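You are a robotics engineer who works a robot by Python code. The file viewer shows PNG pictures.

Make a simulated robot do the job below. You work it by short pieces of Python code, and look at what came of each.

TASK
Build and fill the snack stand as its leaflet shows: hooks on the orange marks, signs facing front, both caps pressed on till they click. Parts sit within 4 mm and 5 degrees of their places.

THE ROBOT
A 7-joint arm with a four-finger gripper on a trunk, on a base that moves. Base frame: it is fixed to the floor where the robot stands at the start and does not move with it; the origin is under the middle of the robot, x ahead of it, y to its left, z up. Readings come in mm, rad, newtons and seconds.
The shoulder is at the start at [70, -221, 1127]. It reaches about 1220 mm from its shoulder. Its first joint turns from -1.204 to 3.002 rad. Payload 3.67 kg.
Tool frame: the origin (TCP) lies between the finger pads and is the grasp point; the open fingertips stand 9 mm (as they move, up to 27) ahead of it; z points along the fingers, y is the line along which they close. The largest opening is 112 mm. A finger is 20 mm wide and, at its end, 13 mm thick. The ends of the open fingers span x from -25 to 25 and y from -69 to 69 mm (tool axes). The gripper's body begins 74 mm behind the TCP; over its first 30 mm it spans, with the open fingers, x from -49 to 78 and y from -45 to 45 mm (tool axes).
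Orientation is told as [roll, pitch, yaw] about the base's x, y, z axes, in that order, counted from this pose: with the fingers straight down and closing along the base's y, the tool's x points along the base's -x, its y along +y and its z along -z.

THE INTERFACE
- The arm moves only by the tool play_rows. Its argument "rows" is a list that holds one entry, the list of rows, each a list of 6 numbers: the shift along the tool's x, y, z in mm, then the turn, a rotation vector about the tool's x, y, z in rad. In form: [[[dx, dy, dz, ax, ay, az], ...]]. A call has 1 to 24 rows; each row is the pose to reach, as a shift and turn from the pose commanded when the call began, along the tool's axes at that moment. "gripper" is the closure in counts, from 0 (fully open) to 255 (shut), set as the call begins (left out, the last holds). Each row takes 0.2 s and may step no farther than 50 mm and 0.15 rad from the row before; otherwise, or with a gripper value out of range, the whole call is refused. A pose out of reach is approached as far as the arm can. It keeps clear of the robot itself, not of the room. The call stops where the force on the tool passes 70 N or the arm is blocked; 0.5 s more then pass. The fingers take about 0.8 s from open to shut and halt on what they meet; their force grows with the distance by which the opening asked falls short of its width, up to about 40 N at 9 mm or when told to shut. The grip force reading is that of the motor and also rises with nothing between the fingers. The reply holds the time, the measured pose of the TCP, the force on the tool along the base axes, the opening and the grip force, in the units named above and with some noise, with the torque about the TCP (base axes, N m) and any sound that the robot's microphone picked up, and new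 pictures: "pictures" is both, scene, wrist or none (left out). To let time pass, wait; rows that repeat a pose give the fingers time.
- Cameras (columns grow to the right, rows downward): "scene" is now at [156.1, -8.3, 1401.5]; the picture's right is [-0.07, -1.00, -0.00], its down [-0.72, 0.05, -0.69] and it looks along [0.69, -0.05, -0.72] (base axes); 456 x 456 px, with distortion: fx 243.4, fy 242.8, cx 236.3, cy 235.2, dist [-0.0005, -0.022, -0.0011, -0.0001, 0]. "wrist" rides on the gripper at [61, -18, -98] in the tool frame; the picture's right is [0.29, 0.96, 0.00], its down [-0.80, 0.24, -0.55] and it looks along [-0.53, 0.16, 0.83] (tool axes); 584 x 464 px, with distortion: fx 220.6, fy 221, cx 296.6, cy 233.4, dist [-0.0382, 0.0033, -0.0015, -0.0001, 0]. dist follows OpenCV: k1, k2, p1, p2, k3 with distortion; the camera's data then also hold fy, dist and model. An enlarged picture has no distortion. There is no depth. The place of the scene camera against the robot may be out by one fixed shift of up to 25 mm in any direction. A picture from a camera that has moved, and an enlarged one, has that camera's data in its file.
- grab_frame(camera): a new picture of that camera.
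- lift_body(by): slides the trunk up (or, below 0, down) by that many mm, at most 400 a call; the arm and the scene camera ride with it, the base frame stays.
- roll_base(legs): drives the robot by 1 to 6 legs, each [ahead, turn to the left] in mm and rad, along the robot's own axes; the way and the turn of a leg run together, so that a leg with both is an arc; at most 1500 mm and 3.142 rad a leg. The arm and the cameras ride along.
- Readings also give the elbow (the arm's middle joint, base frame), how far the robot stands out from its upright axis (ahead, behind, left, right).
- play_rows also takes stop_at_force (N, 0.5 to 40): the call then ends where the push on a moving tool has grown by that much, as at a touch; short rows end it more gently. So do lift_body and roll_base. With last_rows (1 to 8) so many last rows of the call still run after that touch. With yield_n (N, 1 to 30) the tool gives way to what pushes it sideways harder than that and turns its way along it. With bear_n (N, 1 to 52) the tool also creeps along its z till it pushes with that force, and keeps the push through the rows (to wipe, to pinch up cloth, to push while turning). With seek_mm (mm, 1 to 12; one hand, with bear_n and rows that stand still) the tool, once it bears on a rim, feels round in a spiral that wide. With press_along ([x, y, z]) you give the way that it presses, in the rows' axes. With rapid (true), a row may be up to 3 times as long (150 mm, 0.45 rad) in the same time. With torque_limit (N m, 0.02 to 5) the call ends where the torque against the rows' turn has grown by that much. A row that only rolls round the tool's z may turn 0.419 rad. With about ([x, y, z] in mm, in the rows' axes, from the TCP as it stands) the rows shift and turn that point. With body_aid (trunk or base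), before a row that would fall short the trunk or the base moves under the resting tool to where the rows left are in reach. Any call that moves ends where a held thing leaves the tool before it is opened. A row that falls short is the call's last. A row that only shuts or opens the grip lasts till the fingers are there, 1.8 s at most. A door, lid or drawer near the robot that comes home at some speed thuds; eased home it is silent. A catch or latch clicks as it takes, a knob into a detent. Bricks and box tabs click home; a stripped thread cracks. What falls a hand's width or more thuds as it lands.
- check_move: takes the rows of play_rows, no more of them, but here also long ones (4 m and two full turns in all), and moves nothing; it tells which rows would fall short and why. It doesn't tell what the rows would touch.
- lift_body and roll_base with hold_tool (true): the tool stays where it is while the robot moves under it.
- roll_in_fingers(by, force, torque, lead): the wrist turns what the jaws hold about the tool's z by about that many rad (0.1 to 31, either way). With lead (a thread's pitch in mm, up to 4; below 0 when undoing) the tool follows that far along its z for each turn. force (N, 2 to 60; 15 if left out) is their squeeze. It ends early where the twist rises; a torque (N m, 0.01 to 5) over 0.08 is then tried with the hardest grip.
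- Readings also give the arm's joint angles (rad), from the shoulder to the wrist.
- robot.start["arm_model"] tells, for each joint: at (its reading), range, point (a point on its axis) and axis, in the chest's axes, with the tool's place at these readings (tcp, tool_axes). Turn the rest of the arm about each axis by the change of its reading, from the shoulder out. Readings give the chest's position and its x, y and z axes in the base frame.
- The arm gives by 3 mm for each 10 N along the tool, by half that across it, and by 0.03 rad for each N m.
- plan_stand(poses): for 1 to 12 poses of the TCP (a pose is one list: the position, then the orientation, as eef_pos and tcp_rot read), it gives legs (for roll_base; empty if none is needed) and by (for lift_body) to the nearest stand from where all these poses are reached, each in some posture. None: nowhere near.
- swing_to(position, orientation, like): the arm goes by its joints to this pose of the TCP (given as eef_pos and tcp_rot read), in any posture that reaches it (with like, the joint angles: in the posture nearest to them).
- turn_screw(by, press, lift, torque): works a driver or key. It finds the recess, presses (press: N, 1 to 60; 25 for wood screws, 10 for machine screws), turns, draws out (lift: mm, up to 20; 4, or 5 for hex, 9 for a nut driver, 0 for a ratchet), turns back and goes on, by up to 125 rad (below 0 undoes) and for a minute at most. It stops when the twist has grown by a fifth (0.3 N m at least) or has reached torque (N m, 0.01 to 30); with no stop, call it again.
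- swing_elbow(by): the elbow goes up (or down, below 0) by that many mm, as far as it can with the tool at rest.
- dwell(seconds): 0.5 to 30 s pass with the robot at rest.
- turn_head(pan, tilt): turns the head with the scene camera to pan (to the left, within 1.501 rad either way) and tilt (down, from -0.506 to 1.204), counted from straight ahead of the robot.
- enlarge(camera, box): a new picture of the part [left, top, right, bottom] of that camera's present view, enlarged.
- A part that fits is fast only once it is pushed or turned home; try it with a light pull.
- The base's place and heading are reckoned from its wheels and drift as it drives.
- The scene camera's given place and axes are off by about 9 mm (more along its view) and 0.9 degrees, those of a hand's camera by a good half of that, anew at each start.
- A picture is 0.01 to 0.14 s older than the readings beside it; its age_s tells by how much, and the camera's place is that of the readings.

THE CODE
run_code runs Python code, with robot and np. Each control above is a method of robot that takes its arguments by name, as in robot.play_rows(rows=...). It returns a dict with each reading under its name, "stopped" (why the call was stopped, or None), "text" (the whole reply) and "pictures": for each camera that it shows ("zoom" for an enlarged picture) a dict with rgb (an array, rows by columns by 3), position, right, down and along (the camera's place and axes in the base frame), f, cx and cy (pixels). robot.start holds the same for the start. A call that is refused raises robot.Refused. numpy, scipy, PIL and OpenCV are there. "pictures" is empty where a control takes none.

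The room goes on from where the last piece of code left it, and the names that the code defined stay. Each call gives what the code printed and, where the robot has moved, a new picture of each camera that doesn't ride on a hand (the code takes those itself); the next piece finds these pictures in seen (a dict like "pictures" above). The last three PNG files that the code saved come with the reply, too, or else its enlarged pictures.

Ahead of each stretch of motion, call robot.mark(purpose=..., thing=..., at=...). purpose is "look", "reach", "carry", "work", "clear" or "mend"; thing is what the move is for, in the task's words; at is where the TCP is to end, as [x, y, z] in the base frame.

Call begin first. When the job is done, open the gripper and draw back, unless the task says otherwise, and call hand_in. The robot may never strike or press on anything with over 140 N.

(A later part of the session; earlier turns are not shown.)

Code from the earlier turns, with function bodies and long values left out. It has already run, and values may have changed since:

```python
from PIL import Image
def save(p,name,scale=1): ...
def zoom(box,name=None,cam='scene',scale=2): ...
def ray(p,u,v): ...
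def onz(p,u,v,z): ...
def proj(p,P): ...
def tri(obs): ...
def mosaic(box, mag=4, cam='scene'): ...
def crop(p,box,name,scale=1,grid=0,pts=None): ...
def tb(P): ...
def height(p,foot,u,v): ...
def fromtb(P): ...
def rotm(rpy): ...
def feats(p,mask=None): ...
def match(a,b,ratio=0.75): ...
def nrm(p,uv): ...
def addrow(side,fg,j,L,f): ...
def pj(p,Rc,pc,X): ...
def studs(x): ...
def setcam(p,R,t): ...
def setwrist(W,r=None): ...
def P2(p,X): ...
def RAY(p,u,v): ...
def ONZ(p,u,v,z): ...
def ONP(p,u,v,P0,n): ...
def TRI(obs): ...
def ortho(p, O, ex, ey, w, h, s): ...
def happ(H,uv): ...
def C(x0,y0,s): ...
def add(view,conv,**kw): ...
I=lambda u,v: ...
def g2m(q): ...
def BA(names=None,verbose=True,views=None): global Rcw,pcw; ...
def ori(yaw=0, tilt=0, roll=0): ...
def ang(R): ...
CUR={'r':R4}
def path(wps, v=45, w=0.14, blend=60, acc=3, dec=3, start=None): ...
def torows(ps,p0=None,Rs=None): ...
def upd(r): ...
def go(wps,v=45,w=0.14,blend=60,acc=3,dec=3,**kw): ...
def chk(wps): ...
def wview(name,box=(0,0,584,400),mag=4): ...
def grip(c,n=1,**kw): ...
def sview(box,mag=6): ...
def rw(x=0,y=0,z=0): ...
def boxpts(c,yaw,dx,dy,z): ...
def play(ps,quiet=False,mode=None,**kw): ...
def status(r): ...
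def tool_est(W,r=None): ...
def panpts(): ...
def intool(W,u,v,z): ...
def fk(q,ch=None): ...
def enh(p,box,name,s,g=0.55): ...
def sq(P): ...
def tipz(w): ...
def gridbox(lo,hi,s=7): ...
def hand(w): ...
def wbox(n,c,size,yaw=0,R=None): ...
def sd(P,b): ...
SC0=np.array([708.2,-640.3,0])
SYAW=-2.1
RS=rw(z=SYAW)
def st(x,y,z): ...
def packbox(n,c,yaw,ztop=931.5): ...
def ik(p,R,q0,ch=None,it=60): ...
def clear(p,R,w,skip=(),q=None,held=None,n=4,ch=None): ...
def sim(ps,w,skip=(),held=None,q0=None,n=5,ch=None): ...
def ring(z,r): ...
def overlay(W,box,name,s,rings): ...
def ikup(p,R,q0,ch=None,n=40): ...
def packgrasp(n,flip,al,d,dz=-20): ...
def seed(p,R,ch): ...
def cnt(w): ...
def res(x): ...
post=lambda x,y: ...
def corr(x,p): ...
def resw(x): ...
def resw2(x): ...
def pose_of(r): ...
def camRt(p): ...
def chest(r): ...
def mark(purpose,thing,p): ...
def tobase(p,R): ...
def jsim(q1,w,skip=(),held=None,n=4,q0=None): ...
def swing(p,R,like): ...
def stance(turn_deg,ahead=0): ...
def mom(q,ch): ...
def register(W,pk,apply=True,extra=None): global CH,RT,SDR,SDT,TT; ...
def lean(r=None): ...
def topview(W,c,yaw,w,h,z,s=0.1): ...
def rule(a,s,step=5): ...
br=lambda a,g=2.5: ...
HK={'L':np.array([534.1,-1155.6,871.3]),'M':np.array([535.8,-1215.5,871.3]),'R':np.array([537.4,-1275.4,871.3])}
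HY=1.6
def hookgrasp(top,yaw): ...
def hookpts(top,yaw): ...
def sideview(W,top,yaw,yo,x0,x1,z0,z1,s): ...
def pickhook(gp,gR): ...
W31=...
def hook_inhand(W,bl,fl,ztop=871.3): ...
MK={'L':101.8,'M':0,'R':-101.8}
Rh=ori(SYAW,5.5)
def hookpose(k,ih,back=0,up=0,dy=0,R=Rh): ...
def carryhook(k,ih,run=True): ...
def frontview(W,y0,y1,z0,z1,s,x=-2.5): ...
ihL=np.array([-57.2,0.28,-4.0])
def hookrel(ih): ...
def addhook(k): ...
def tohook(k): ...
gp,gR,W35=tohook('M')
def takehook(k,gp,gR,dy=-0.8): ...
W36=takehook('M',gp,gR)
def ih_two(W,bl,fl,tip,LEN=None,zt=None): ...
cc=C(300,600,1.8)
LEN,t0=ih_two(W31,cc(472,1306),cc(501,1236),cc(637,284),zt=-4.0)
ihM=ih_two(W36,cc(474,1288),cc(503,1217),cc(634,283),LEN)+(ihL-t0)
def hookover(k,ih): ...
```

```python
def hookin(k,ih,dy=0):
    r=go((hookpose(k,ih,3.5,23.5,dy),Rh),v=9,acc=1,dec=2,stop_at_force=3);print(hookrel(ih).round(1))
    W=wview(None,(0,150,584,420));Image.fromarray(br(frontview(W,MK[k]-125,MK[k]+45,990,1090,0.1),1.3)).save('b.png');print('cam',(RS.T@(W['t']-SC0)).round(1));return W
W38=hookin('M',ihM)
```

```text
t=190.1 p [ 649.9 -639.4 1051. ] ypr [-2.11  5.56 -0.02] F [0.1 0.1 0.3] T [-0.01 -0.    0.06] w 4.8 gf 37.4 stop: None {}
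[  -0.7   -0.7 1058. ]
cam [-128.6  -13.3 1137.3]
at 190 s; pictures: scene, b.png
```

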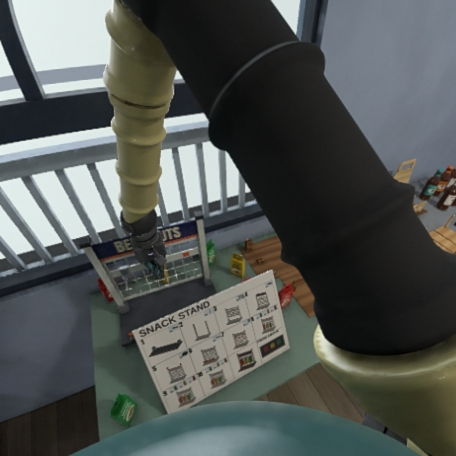

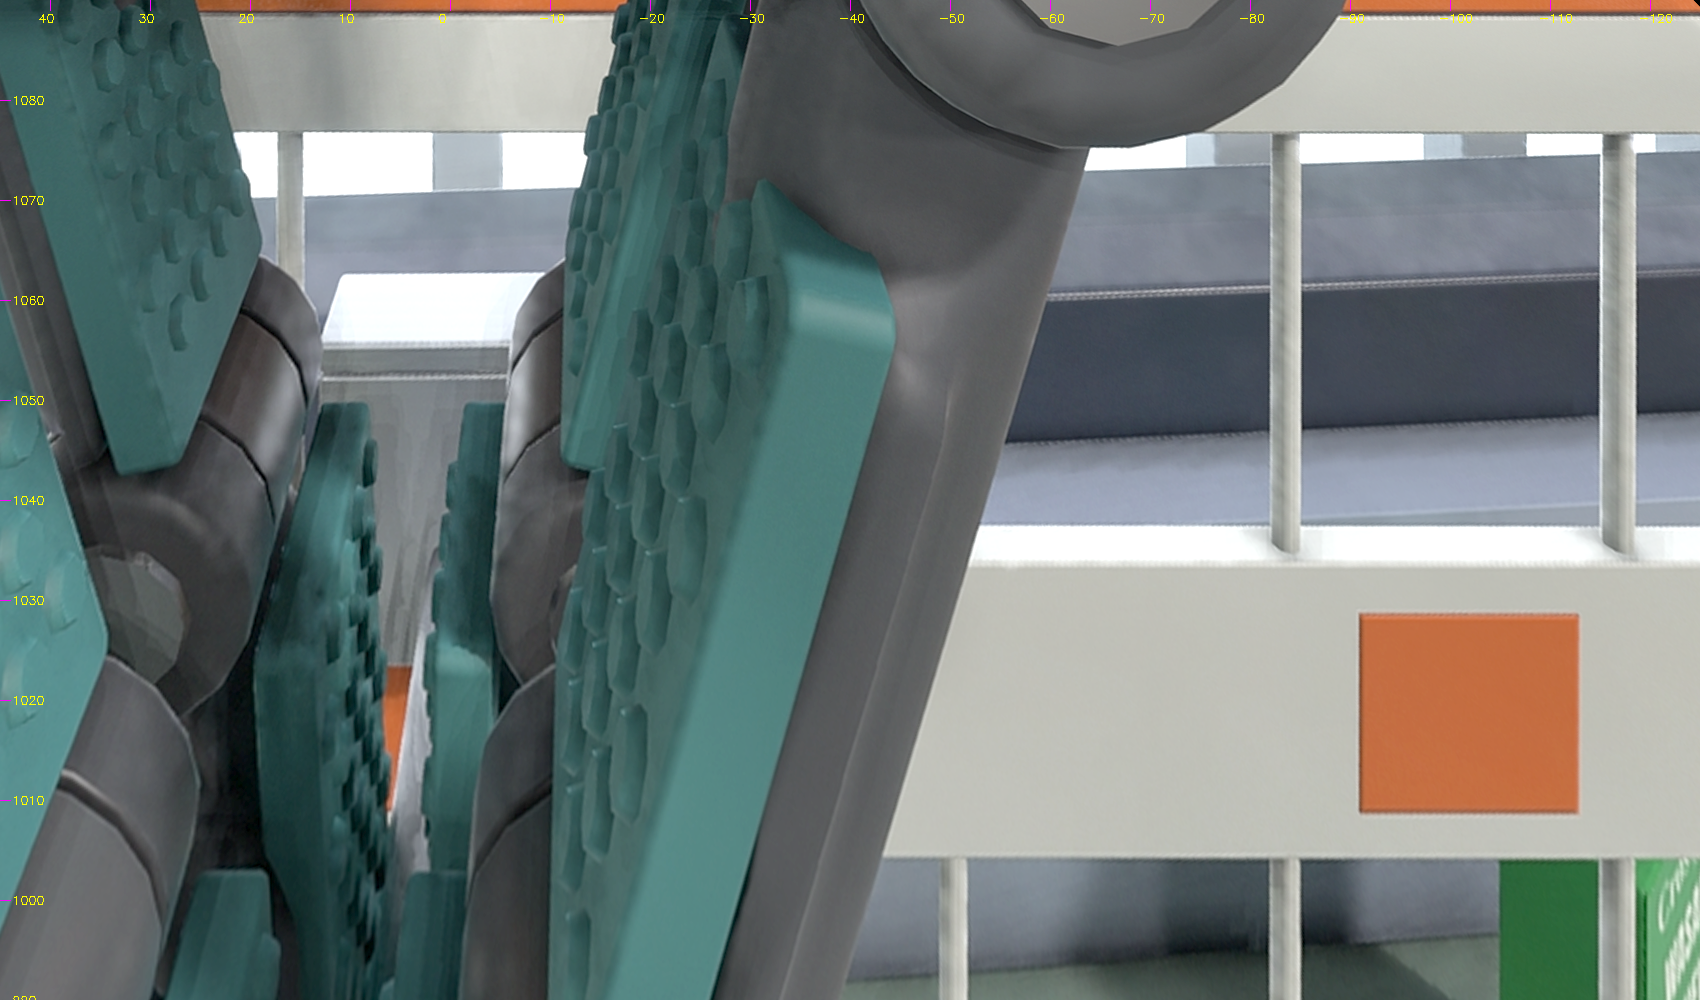

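```python
def hookdown(k,ih,x,dy):
    r=go([(hookpose(k,ih,-x,22,dy),Rh,0),(hookpose(k,ih,-x,-2.5,dy),Rh)],v=3,acc=1,dec=1,stop_at_force=3.5);print(hookrel(ih).round(1))
    W=wview(None,(0,150,584,420));Image.fromarray(br(frontview(W,MK[k]-125,MK[k]+45,990,1090,0.1),1.3)).save('b.png');return W
W39=hookdown('M',ihM,0.3,-0.3)
```

```text
t=191.3 p [ 650.7 -638.6 1046.6] ypr [-2.05  5.64 -0.07] F [ 0.9 -0.9  1.2] T [ 0.02 -0.06 -0.02] w 4.8 gf 37.5 stop: stopped in row 4: the force on the tool changed by as much as was asked; the commanded pos {}
[   0.2    0.2 1053.7]
at 191 s; pictures: scene, b.png
```

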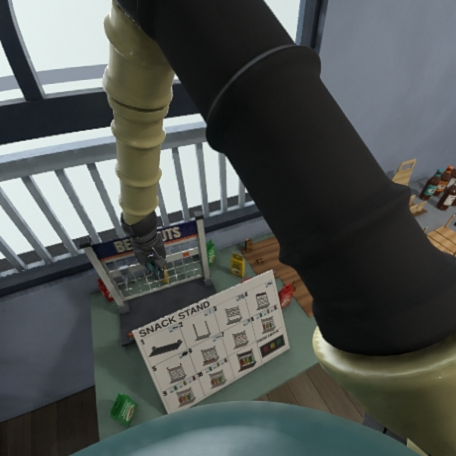

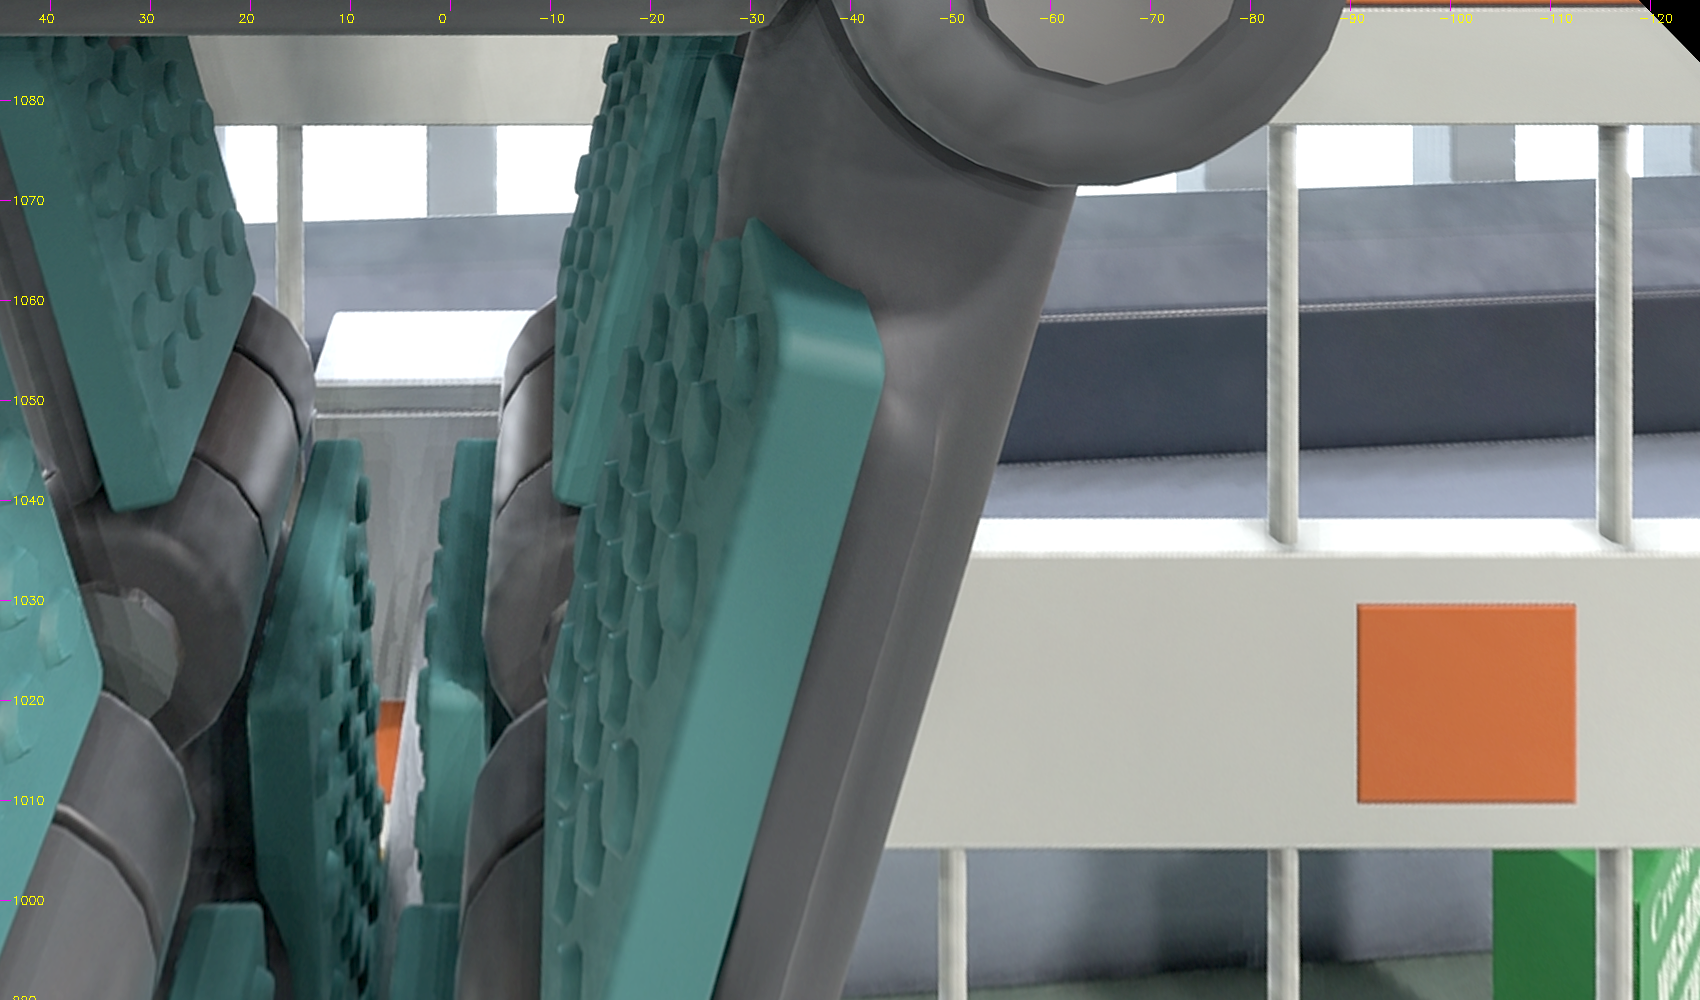

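```python
r=go([(hookpose('M',ihM,-1.5,20.3,-0.1),Rh,0),(hookpose('M',ihM,-1.5,-2.5,-0.1),Rh)],v=2.6,acc=1,dec=1,stop_at_force=3.5);print(hookrel(ihM).round(1))
W39=wview(None,(0,150,584,420));Image.fromarray(br(frontview(W39,-125,45,990,1090,0.1),1.3)).save('b.png')
```

```text
t=194.0 p [ 651.6 -638.7 1028.3] ypr [-2.03  5.72  0.07] F [0.2 0.1 0.8] T [ 0.01 -0.04 -0.05] w 4.8 gf 37.9 stop: stopped in row 10: the force on the tool changed by as much as was asked; the commanded po {}
[   1.     0.1 1035.5]
at 194 s; pictures: scene, b.png
```

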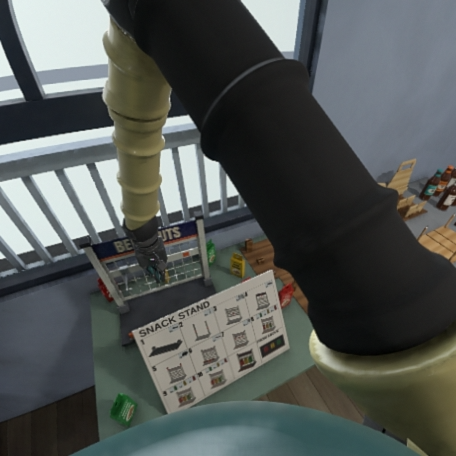

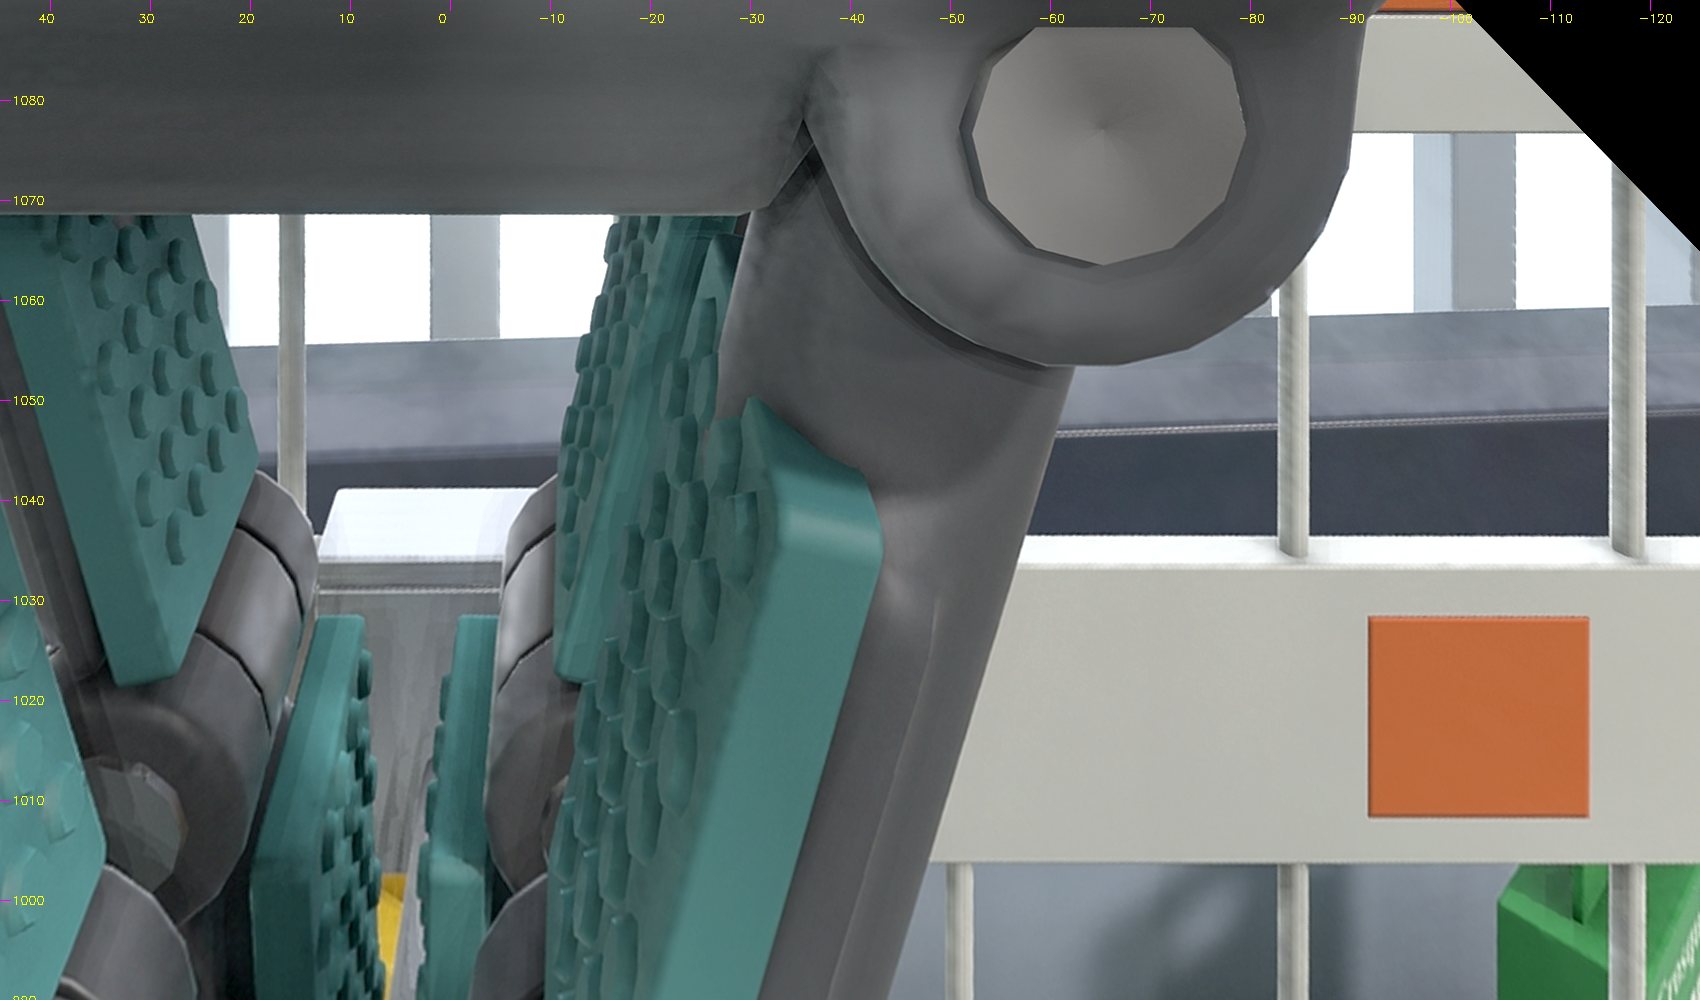

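```python
addhook('M')
gp,gR,W40=tohook('R')
```

```text
t=194.7 p [ 652.5 -638.2 1027.6] ypr [-2.06  5.27  0.19] F [-0.1 -0.5 -0.2] T [0.01 0.03 0.  ] w 20.3 gf 0.0 stop: None {'mean force': [-0.29, -0.41, 0.43]}
18 rows; ik err 0.2 q [ 2.26  0.88 -0.3   1.81 -0.92 -0.2  -0.03] [(23.8, 'finger', 'hookrail', 17), (33.4, 'body', 'grid', 0), (36.2, 'finger', 'hookM', 0), (38.4, 'body', 'capR', 2)]
t=199.8 p [  483.9 -1275.    894.9] ypr [1.47 6.01 0.  ] F [ 0.6 -0.9  0.4] T [-0.02 -0.02 -0.03] w 20.3 gf 0.0 stop: None {}
[2.26, 0.871, -0.305, 1.819, -0.894, -0.195, -0.045] lean 0.04
at 200 s; pictures: scene, b.png, a.png
```

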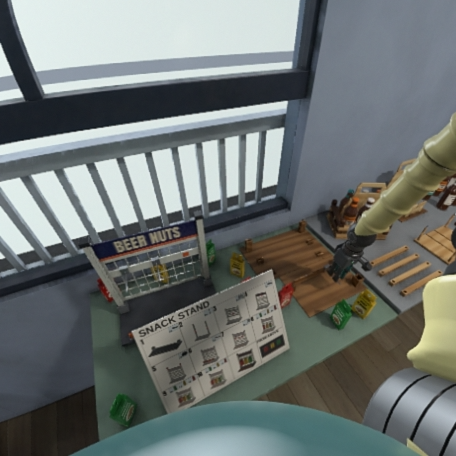

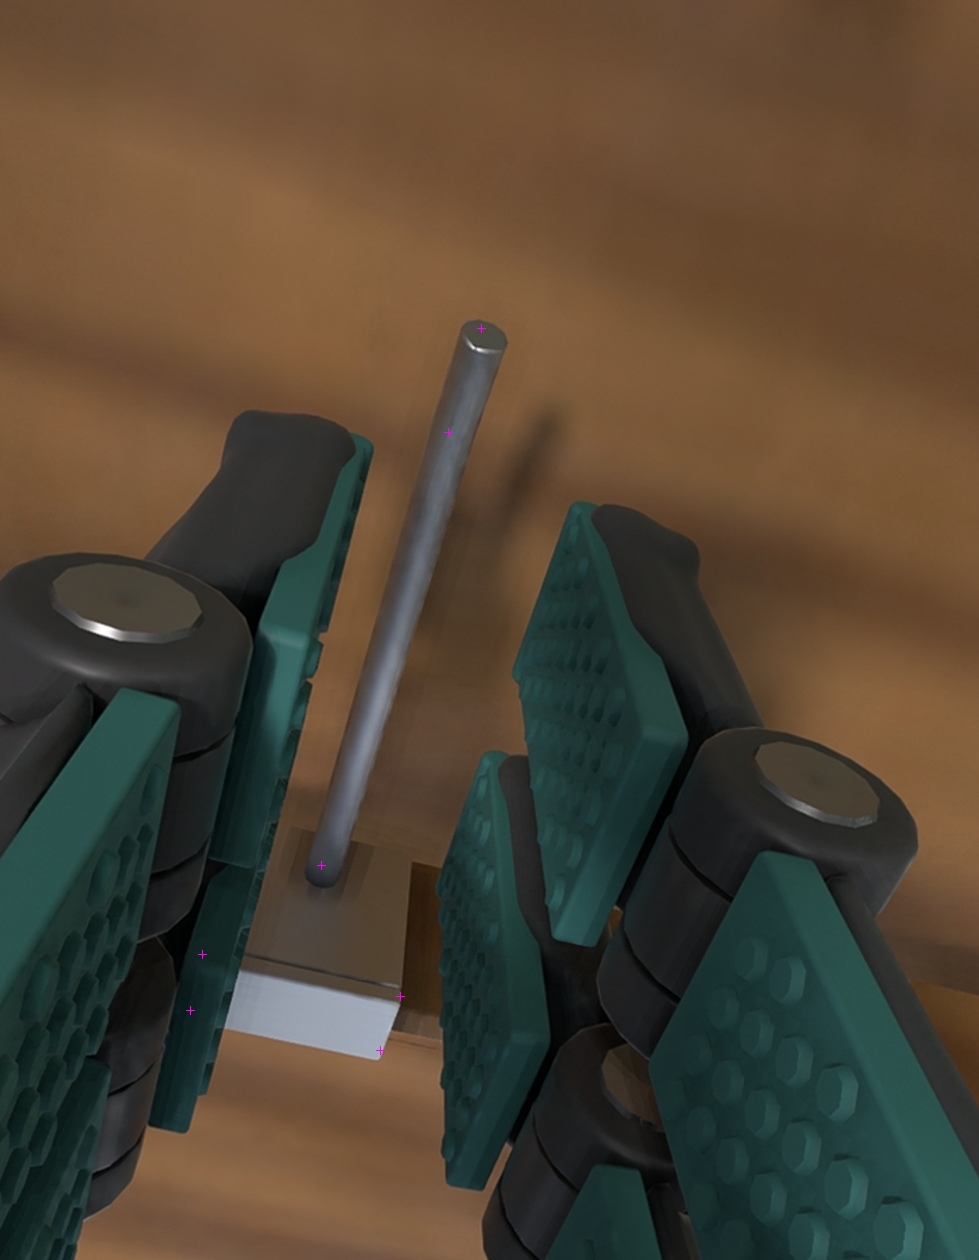

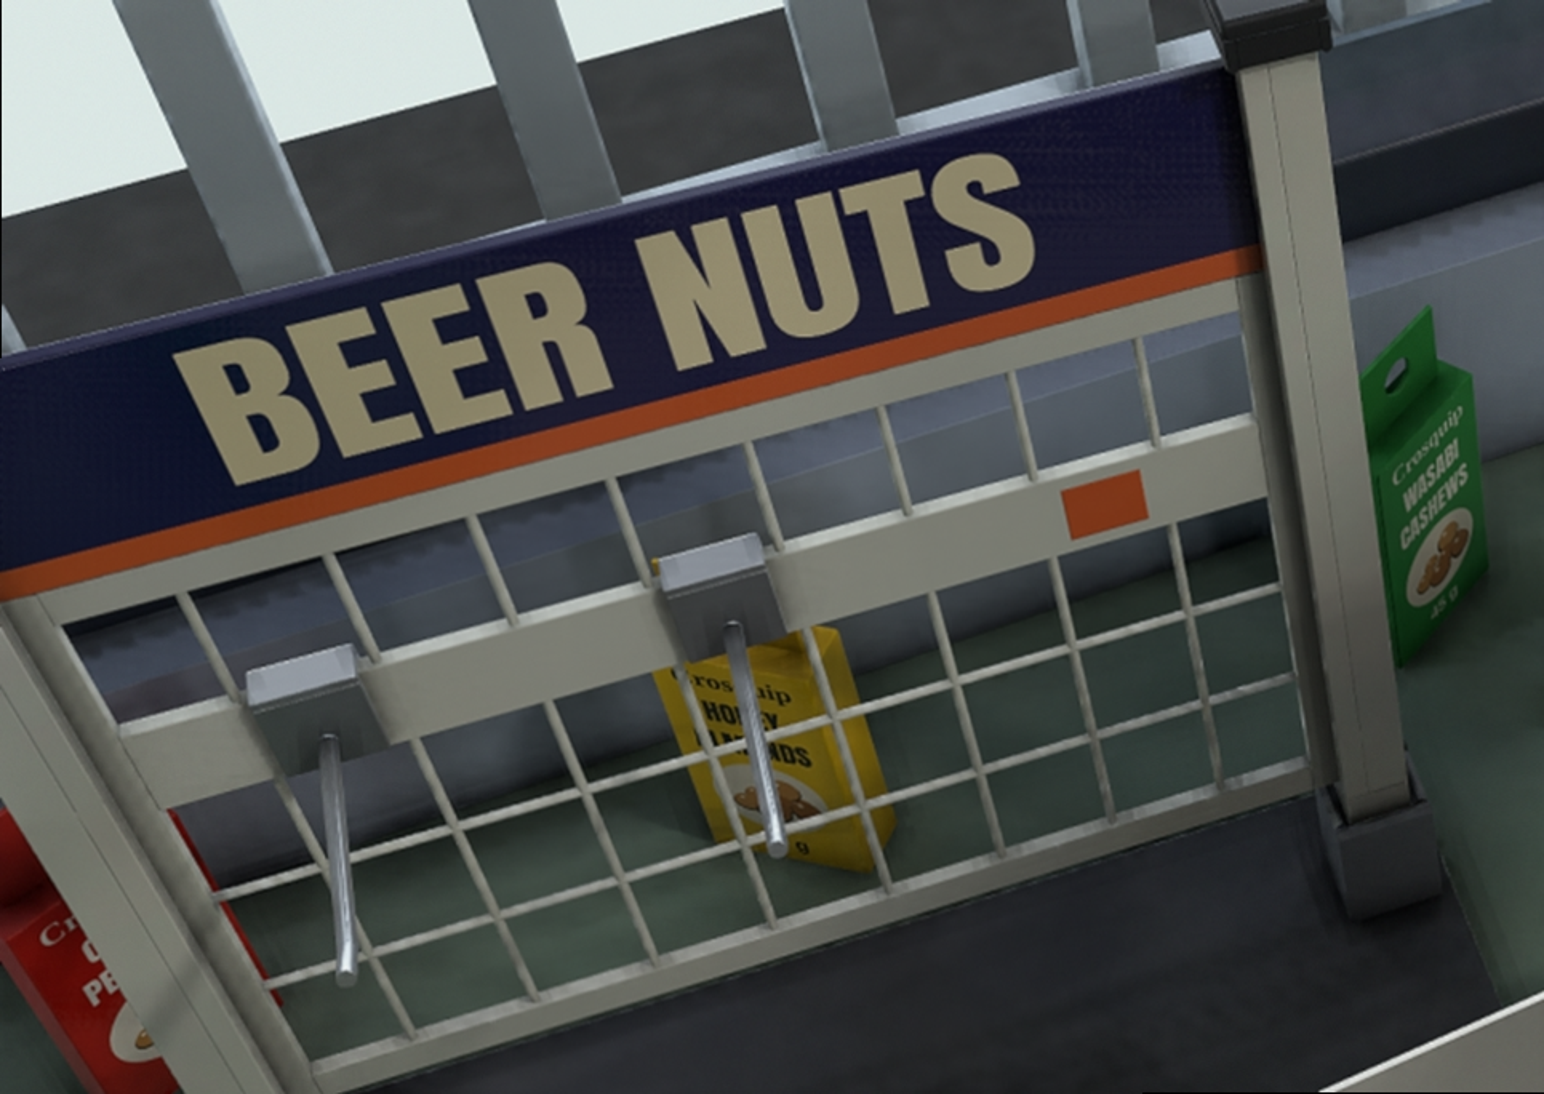

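```python
W41=takehook('R',gp,gR,dy=-0.3)
```

```text
t=201.6 p [  483.  -1276.7   861.5] ypr [1.94 5.96 0.06] F [-1.   1.1  0.5] T [-0.01 -0.01  0.  ] w 20.3 gf 0.2 stop: None {}
t=202.4 p [  483.2 -1277.5   862. ] ypr [1.84 5.96 0.12] F [-0.6 -0.  -1.1] T [-0.    0.01 -0.02] w 4.3 gf 37.6 stop: None {'mean force': [-0.01, 0.0, -0.03]}
at 202 s; pictures: scene, b.png
```

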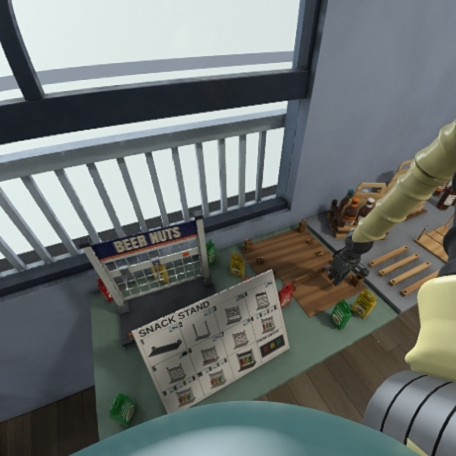

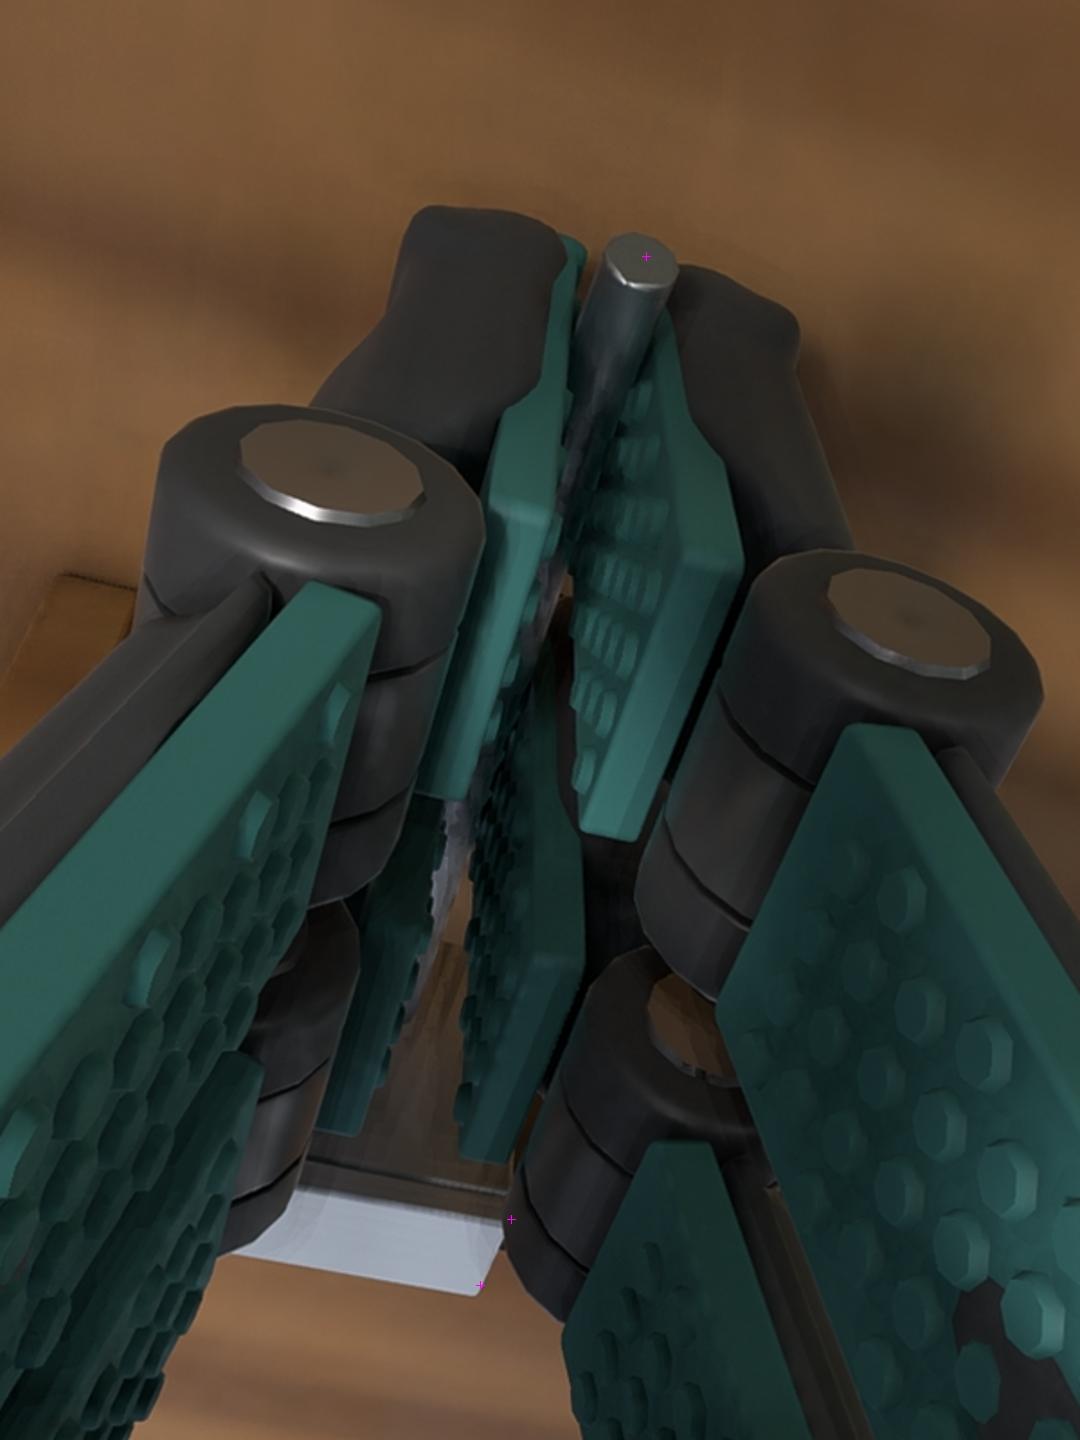

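```python
cc=C(300,600,1.8)
ihR=ih_two(W41,cc(476,1297),cc(506,1225),cc(642,260),LEN)+(ihL-t0);print(ihR,hook_inhand(W41,cc(476,1297),cc(506,1225)))
W42=hookover('R',ihR)
```

```text
corners [  544.5 -1262.1   871.4] [  532.7 -1262.7   871.2] top [  539.  -1275.4   871.3] in hand [-56.51   0.36  -3.41]
[-55.603   0.286  -4.1  ] [-56.513   0.364  -3.415]
t=204.3 p [  482.8 -1277.4   891.3] ypr [2.02 5.97 0.21] F [-0.3 -0.3  0. ] T [-0.01  0.02 -0.05] w 4.3 gf 37.6 stop: None {}
18 rows; ik err 0.2 q [ 2.31 -0.06  0.17  2.01 -0.47 -0.24  0.64] [(14.6, 'held', 'grid', 17), (20.9, 'held', 'postR', 15), (25.3, 'finger', 'hookrail', 0), (35.2, 'body', 'grid', 17), (35.3, 'body', 'capR', 16)]
t=208.9 p [ 625.5 -738.7 1048.5] ypr [-2.01  5.55  0.06] F [ 0.6  0.2 -0.8] T [0.08 0.02 0.02] w 4.3 gf 37.9 stop: None {}
[ -24.1 -101.  1058. ]
at 209 s; pictures: scene, b.png
```

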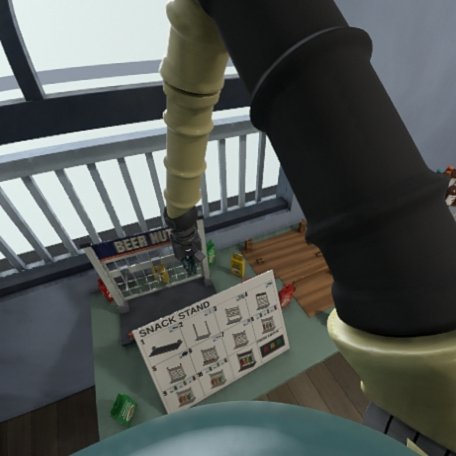

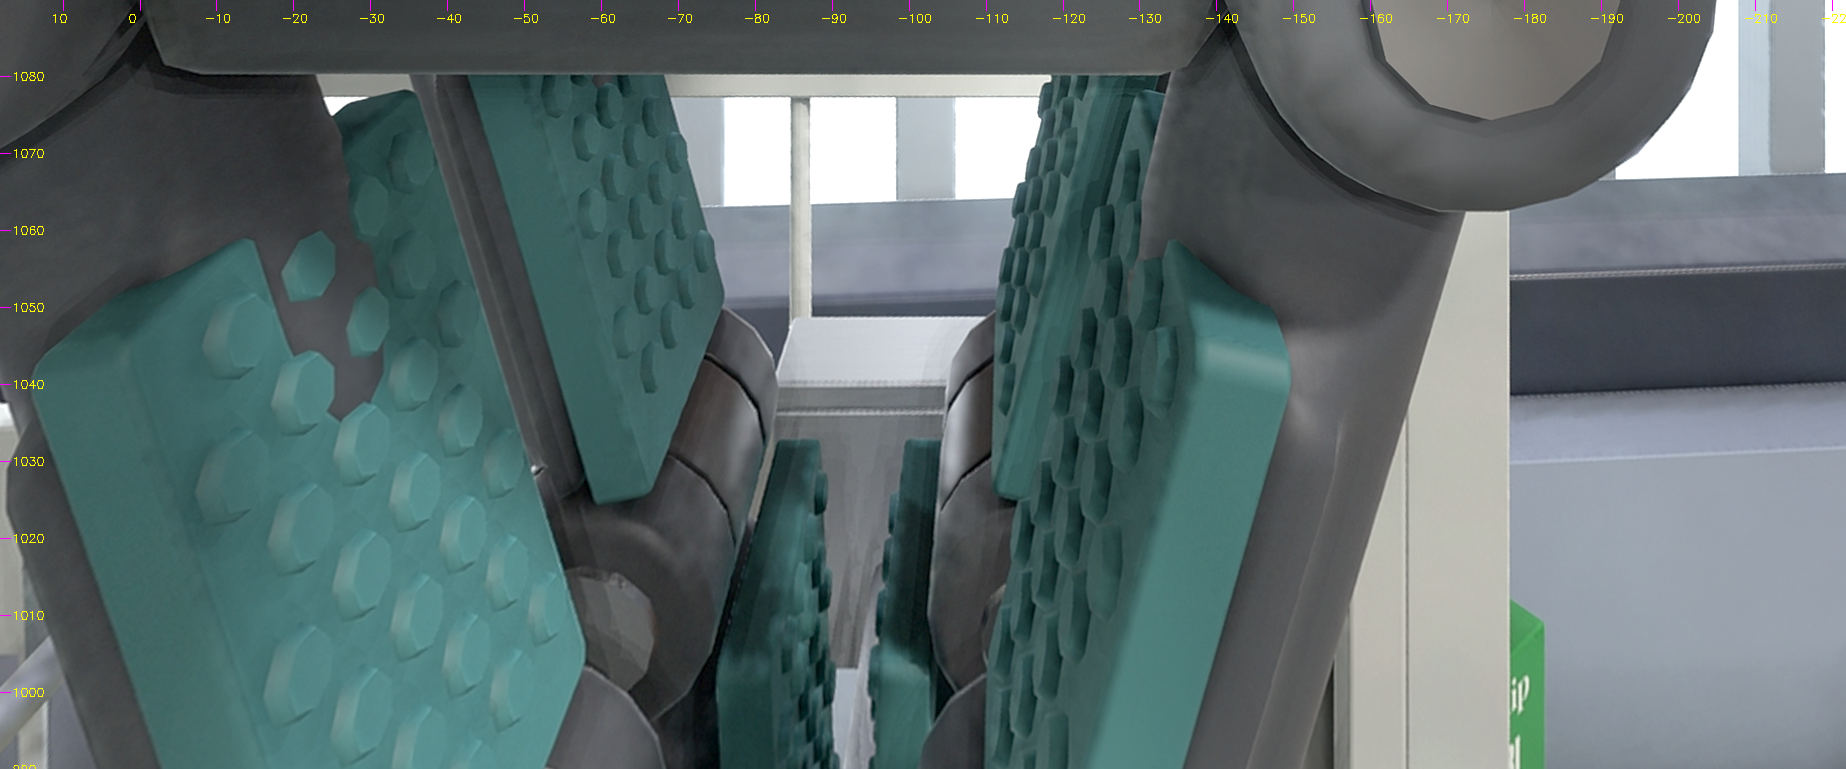

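```python
r=go((hookpose('R',ihR,2.5,23.5,-0.4),Rh),v=9,acc=1,dec=2,stop_at_force=3);print(hookrel(ihR).round(1))
W43=wview(None,(0,150,584,420));Image.fromarray(br(frontview(W43,-190,20,930,1090,0.12),1.3)).save('b.png');print('cam',(RS.T@(W43['t']-SC0)).round(1))
```

```text
t=210.1 p [ 646.4 -741.1 1047.5] ypr [-2.    5.46  0.1 ] F [-0.6  0.5 -0.4] T [-0.02  0.04 -0.02] w 4.3 gf 37.8 stop: None {}
[  -3.1 -102.6 1056.9]
cam [-128.1 -115.4 1133.9]
at 210 s; pictures: scene, b.png
```

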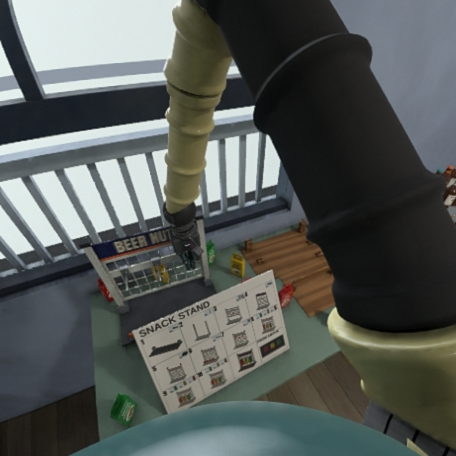

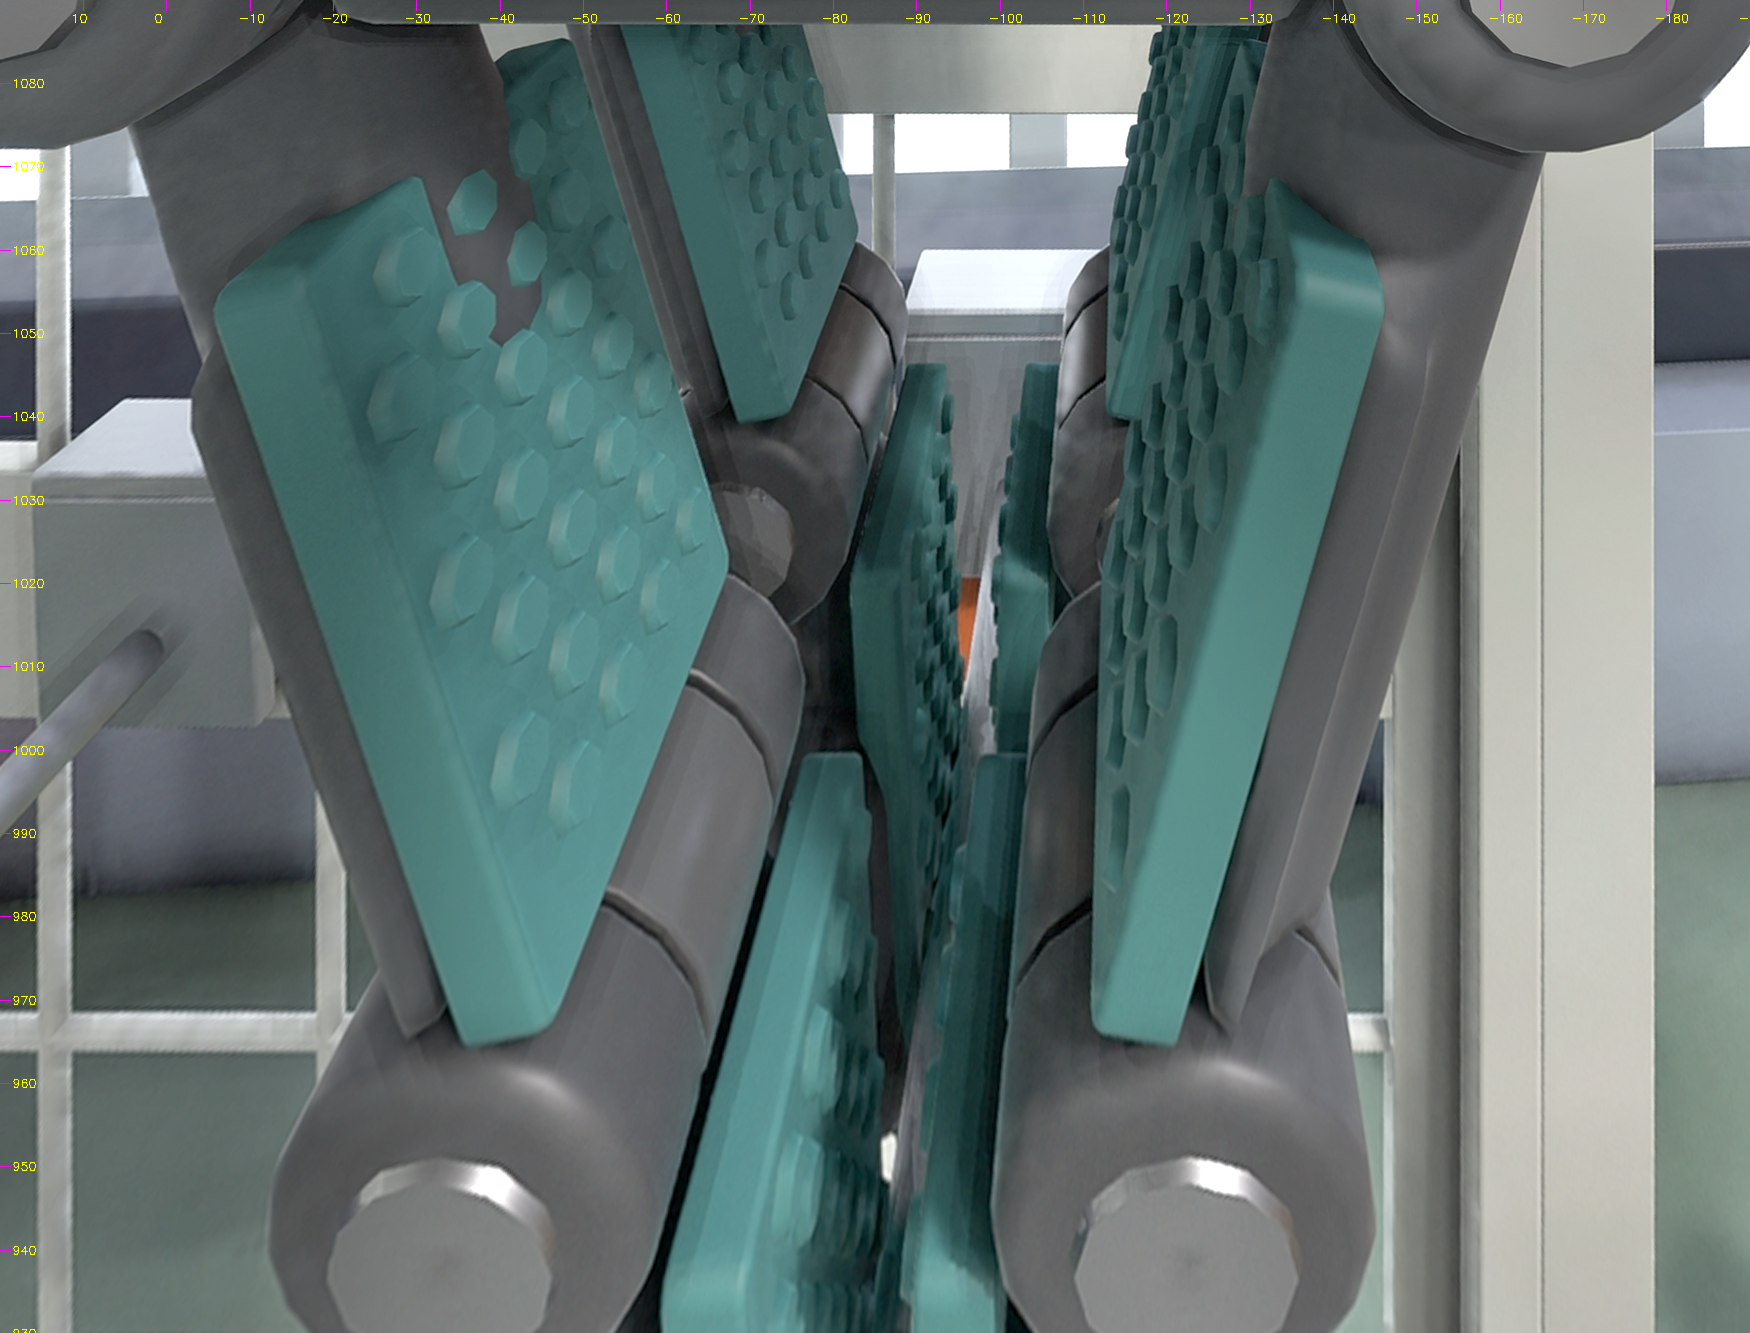

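```python
r=go([(hookpose('R',ihR,-1.4,22,-0.4),Rh,0),(hookpose('R',ihR,-1.4,-2.5,-0.4),Rh)],v=3,acc=1,dec=1,stop_at_force=3.5);print(hookrel(ihR).round(1))
W44=wview(None,(0,150,584,420));Image.fromarray(br(frontview(W44,-190,20,980,1090,0.12),1.3)).save('b.png')
```

```text
t=212.8 p [ 650.9 -739.7 1026.3] ypr [-2.    5.52  0.11] F [ 0.1 -0.4 -0.5] T [ 0.01  0.01 -0.02] w 4.3 gf 37.8 stop: stopped in row 10: the force on the tool changed by as much as was asked; the commanded po {}
[   1.4 -101.  1035.7]
at 213 s; pictures: scene, b.png
```

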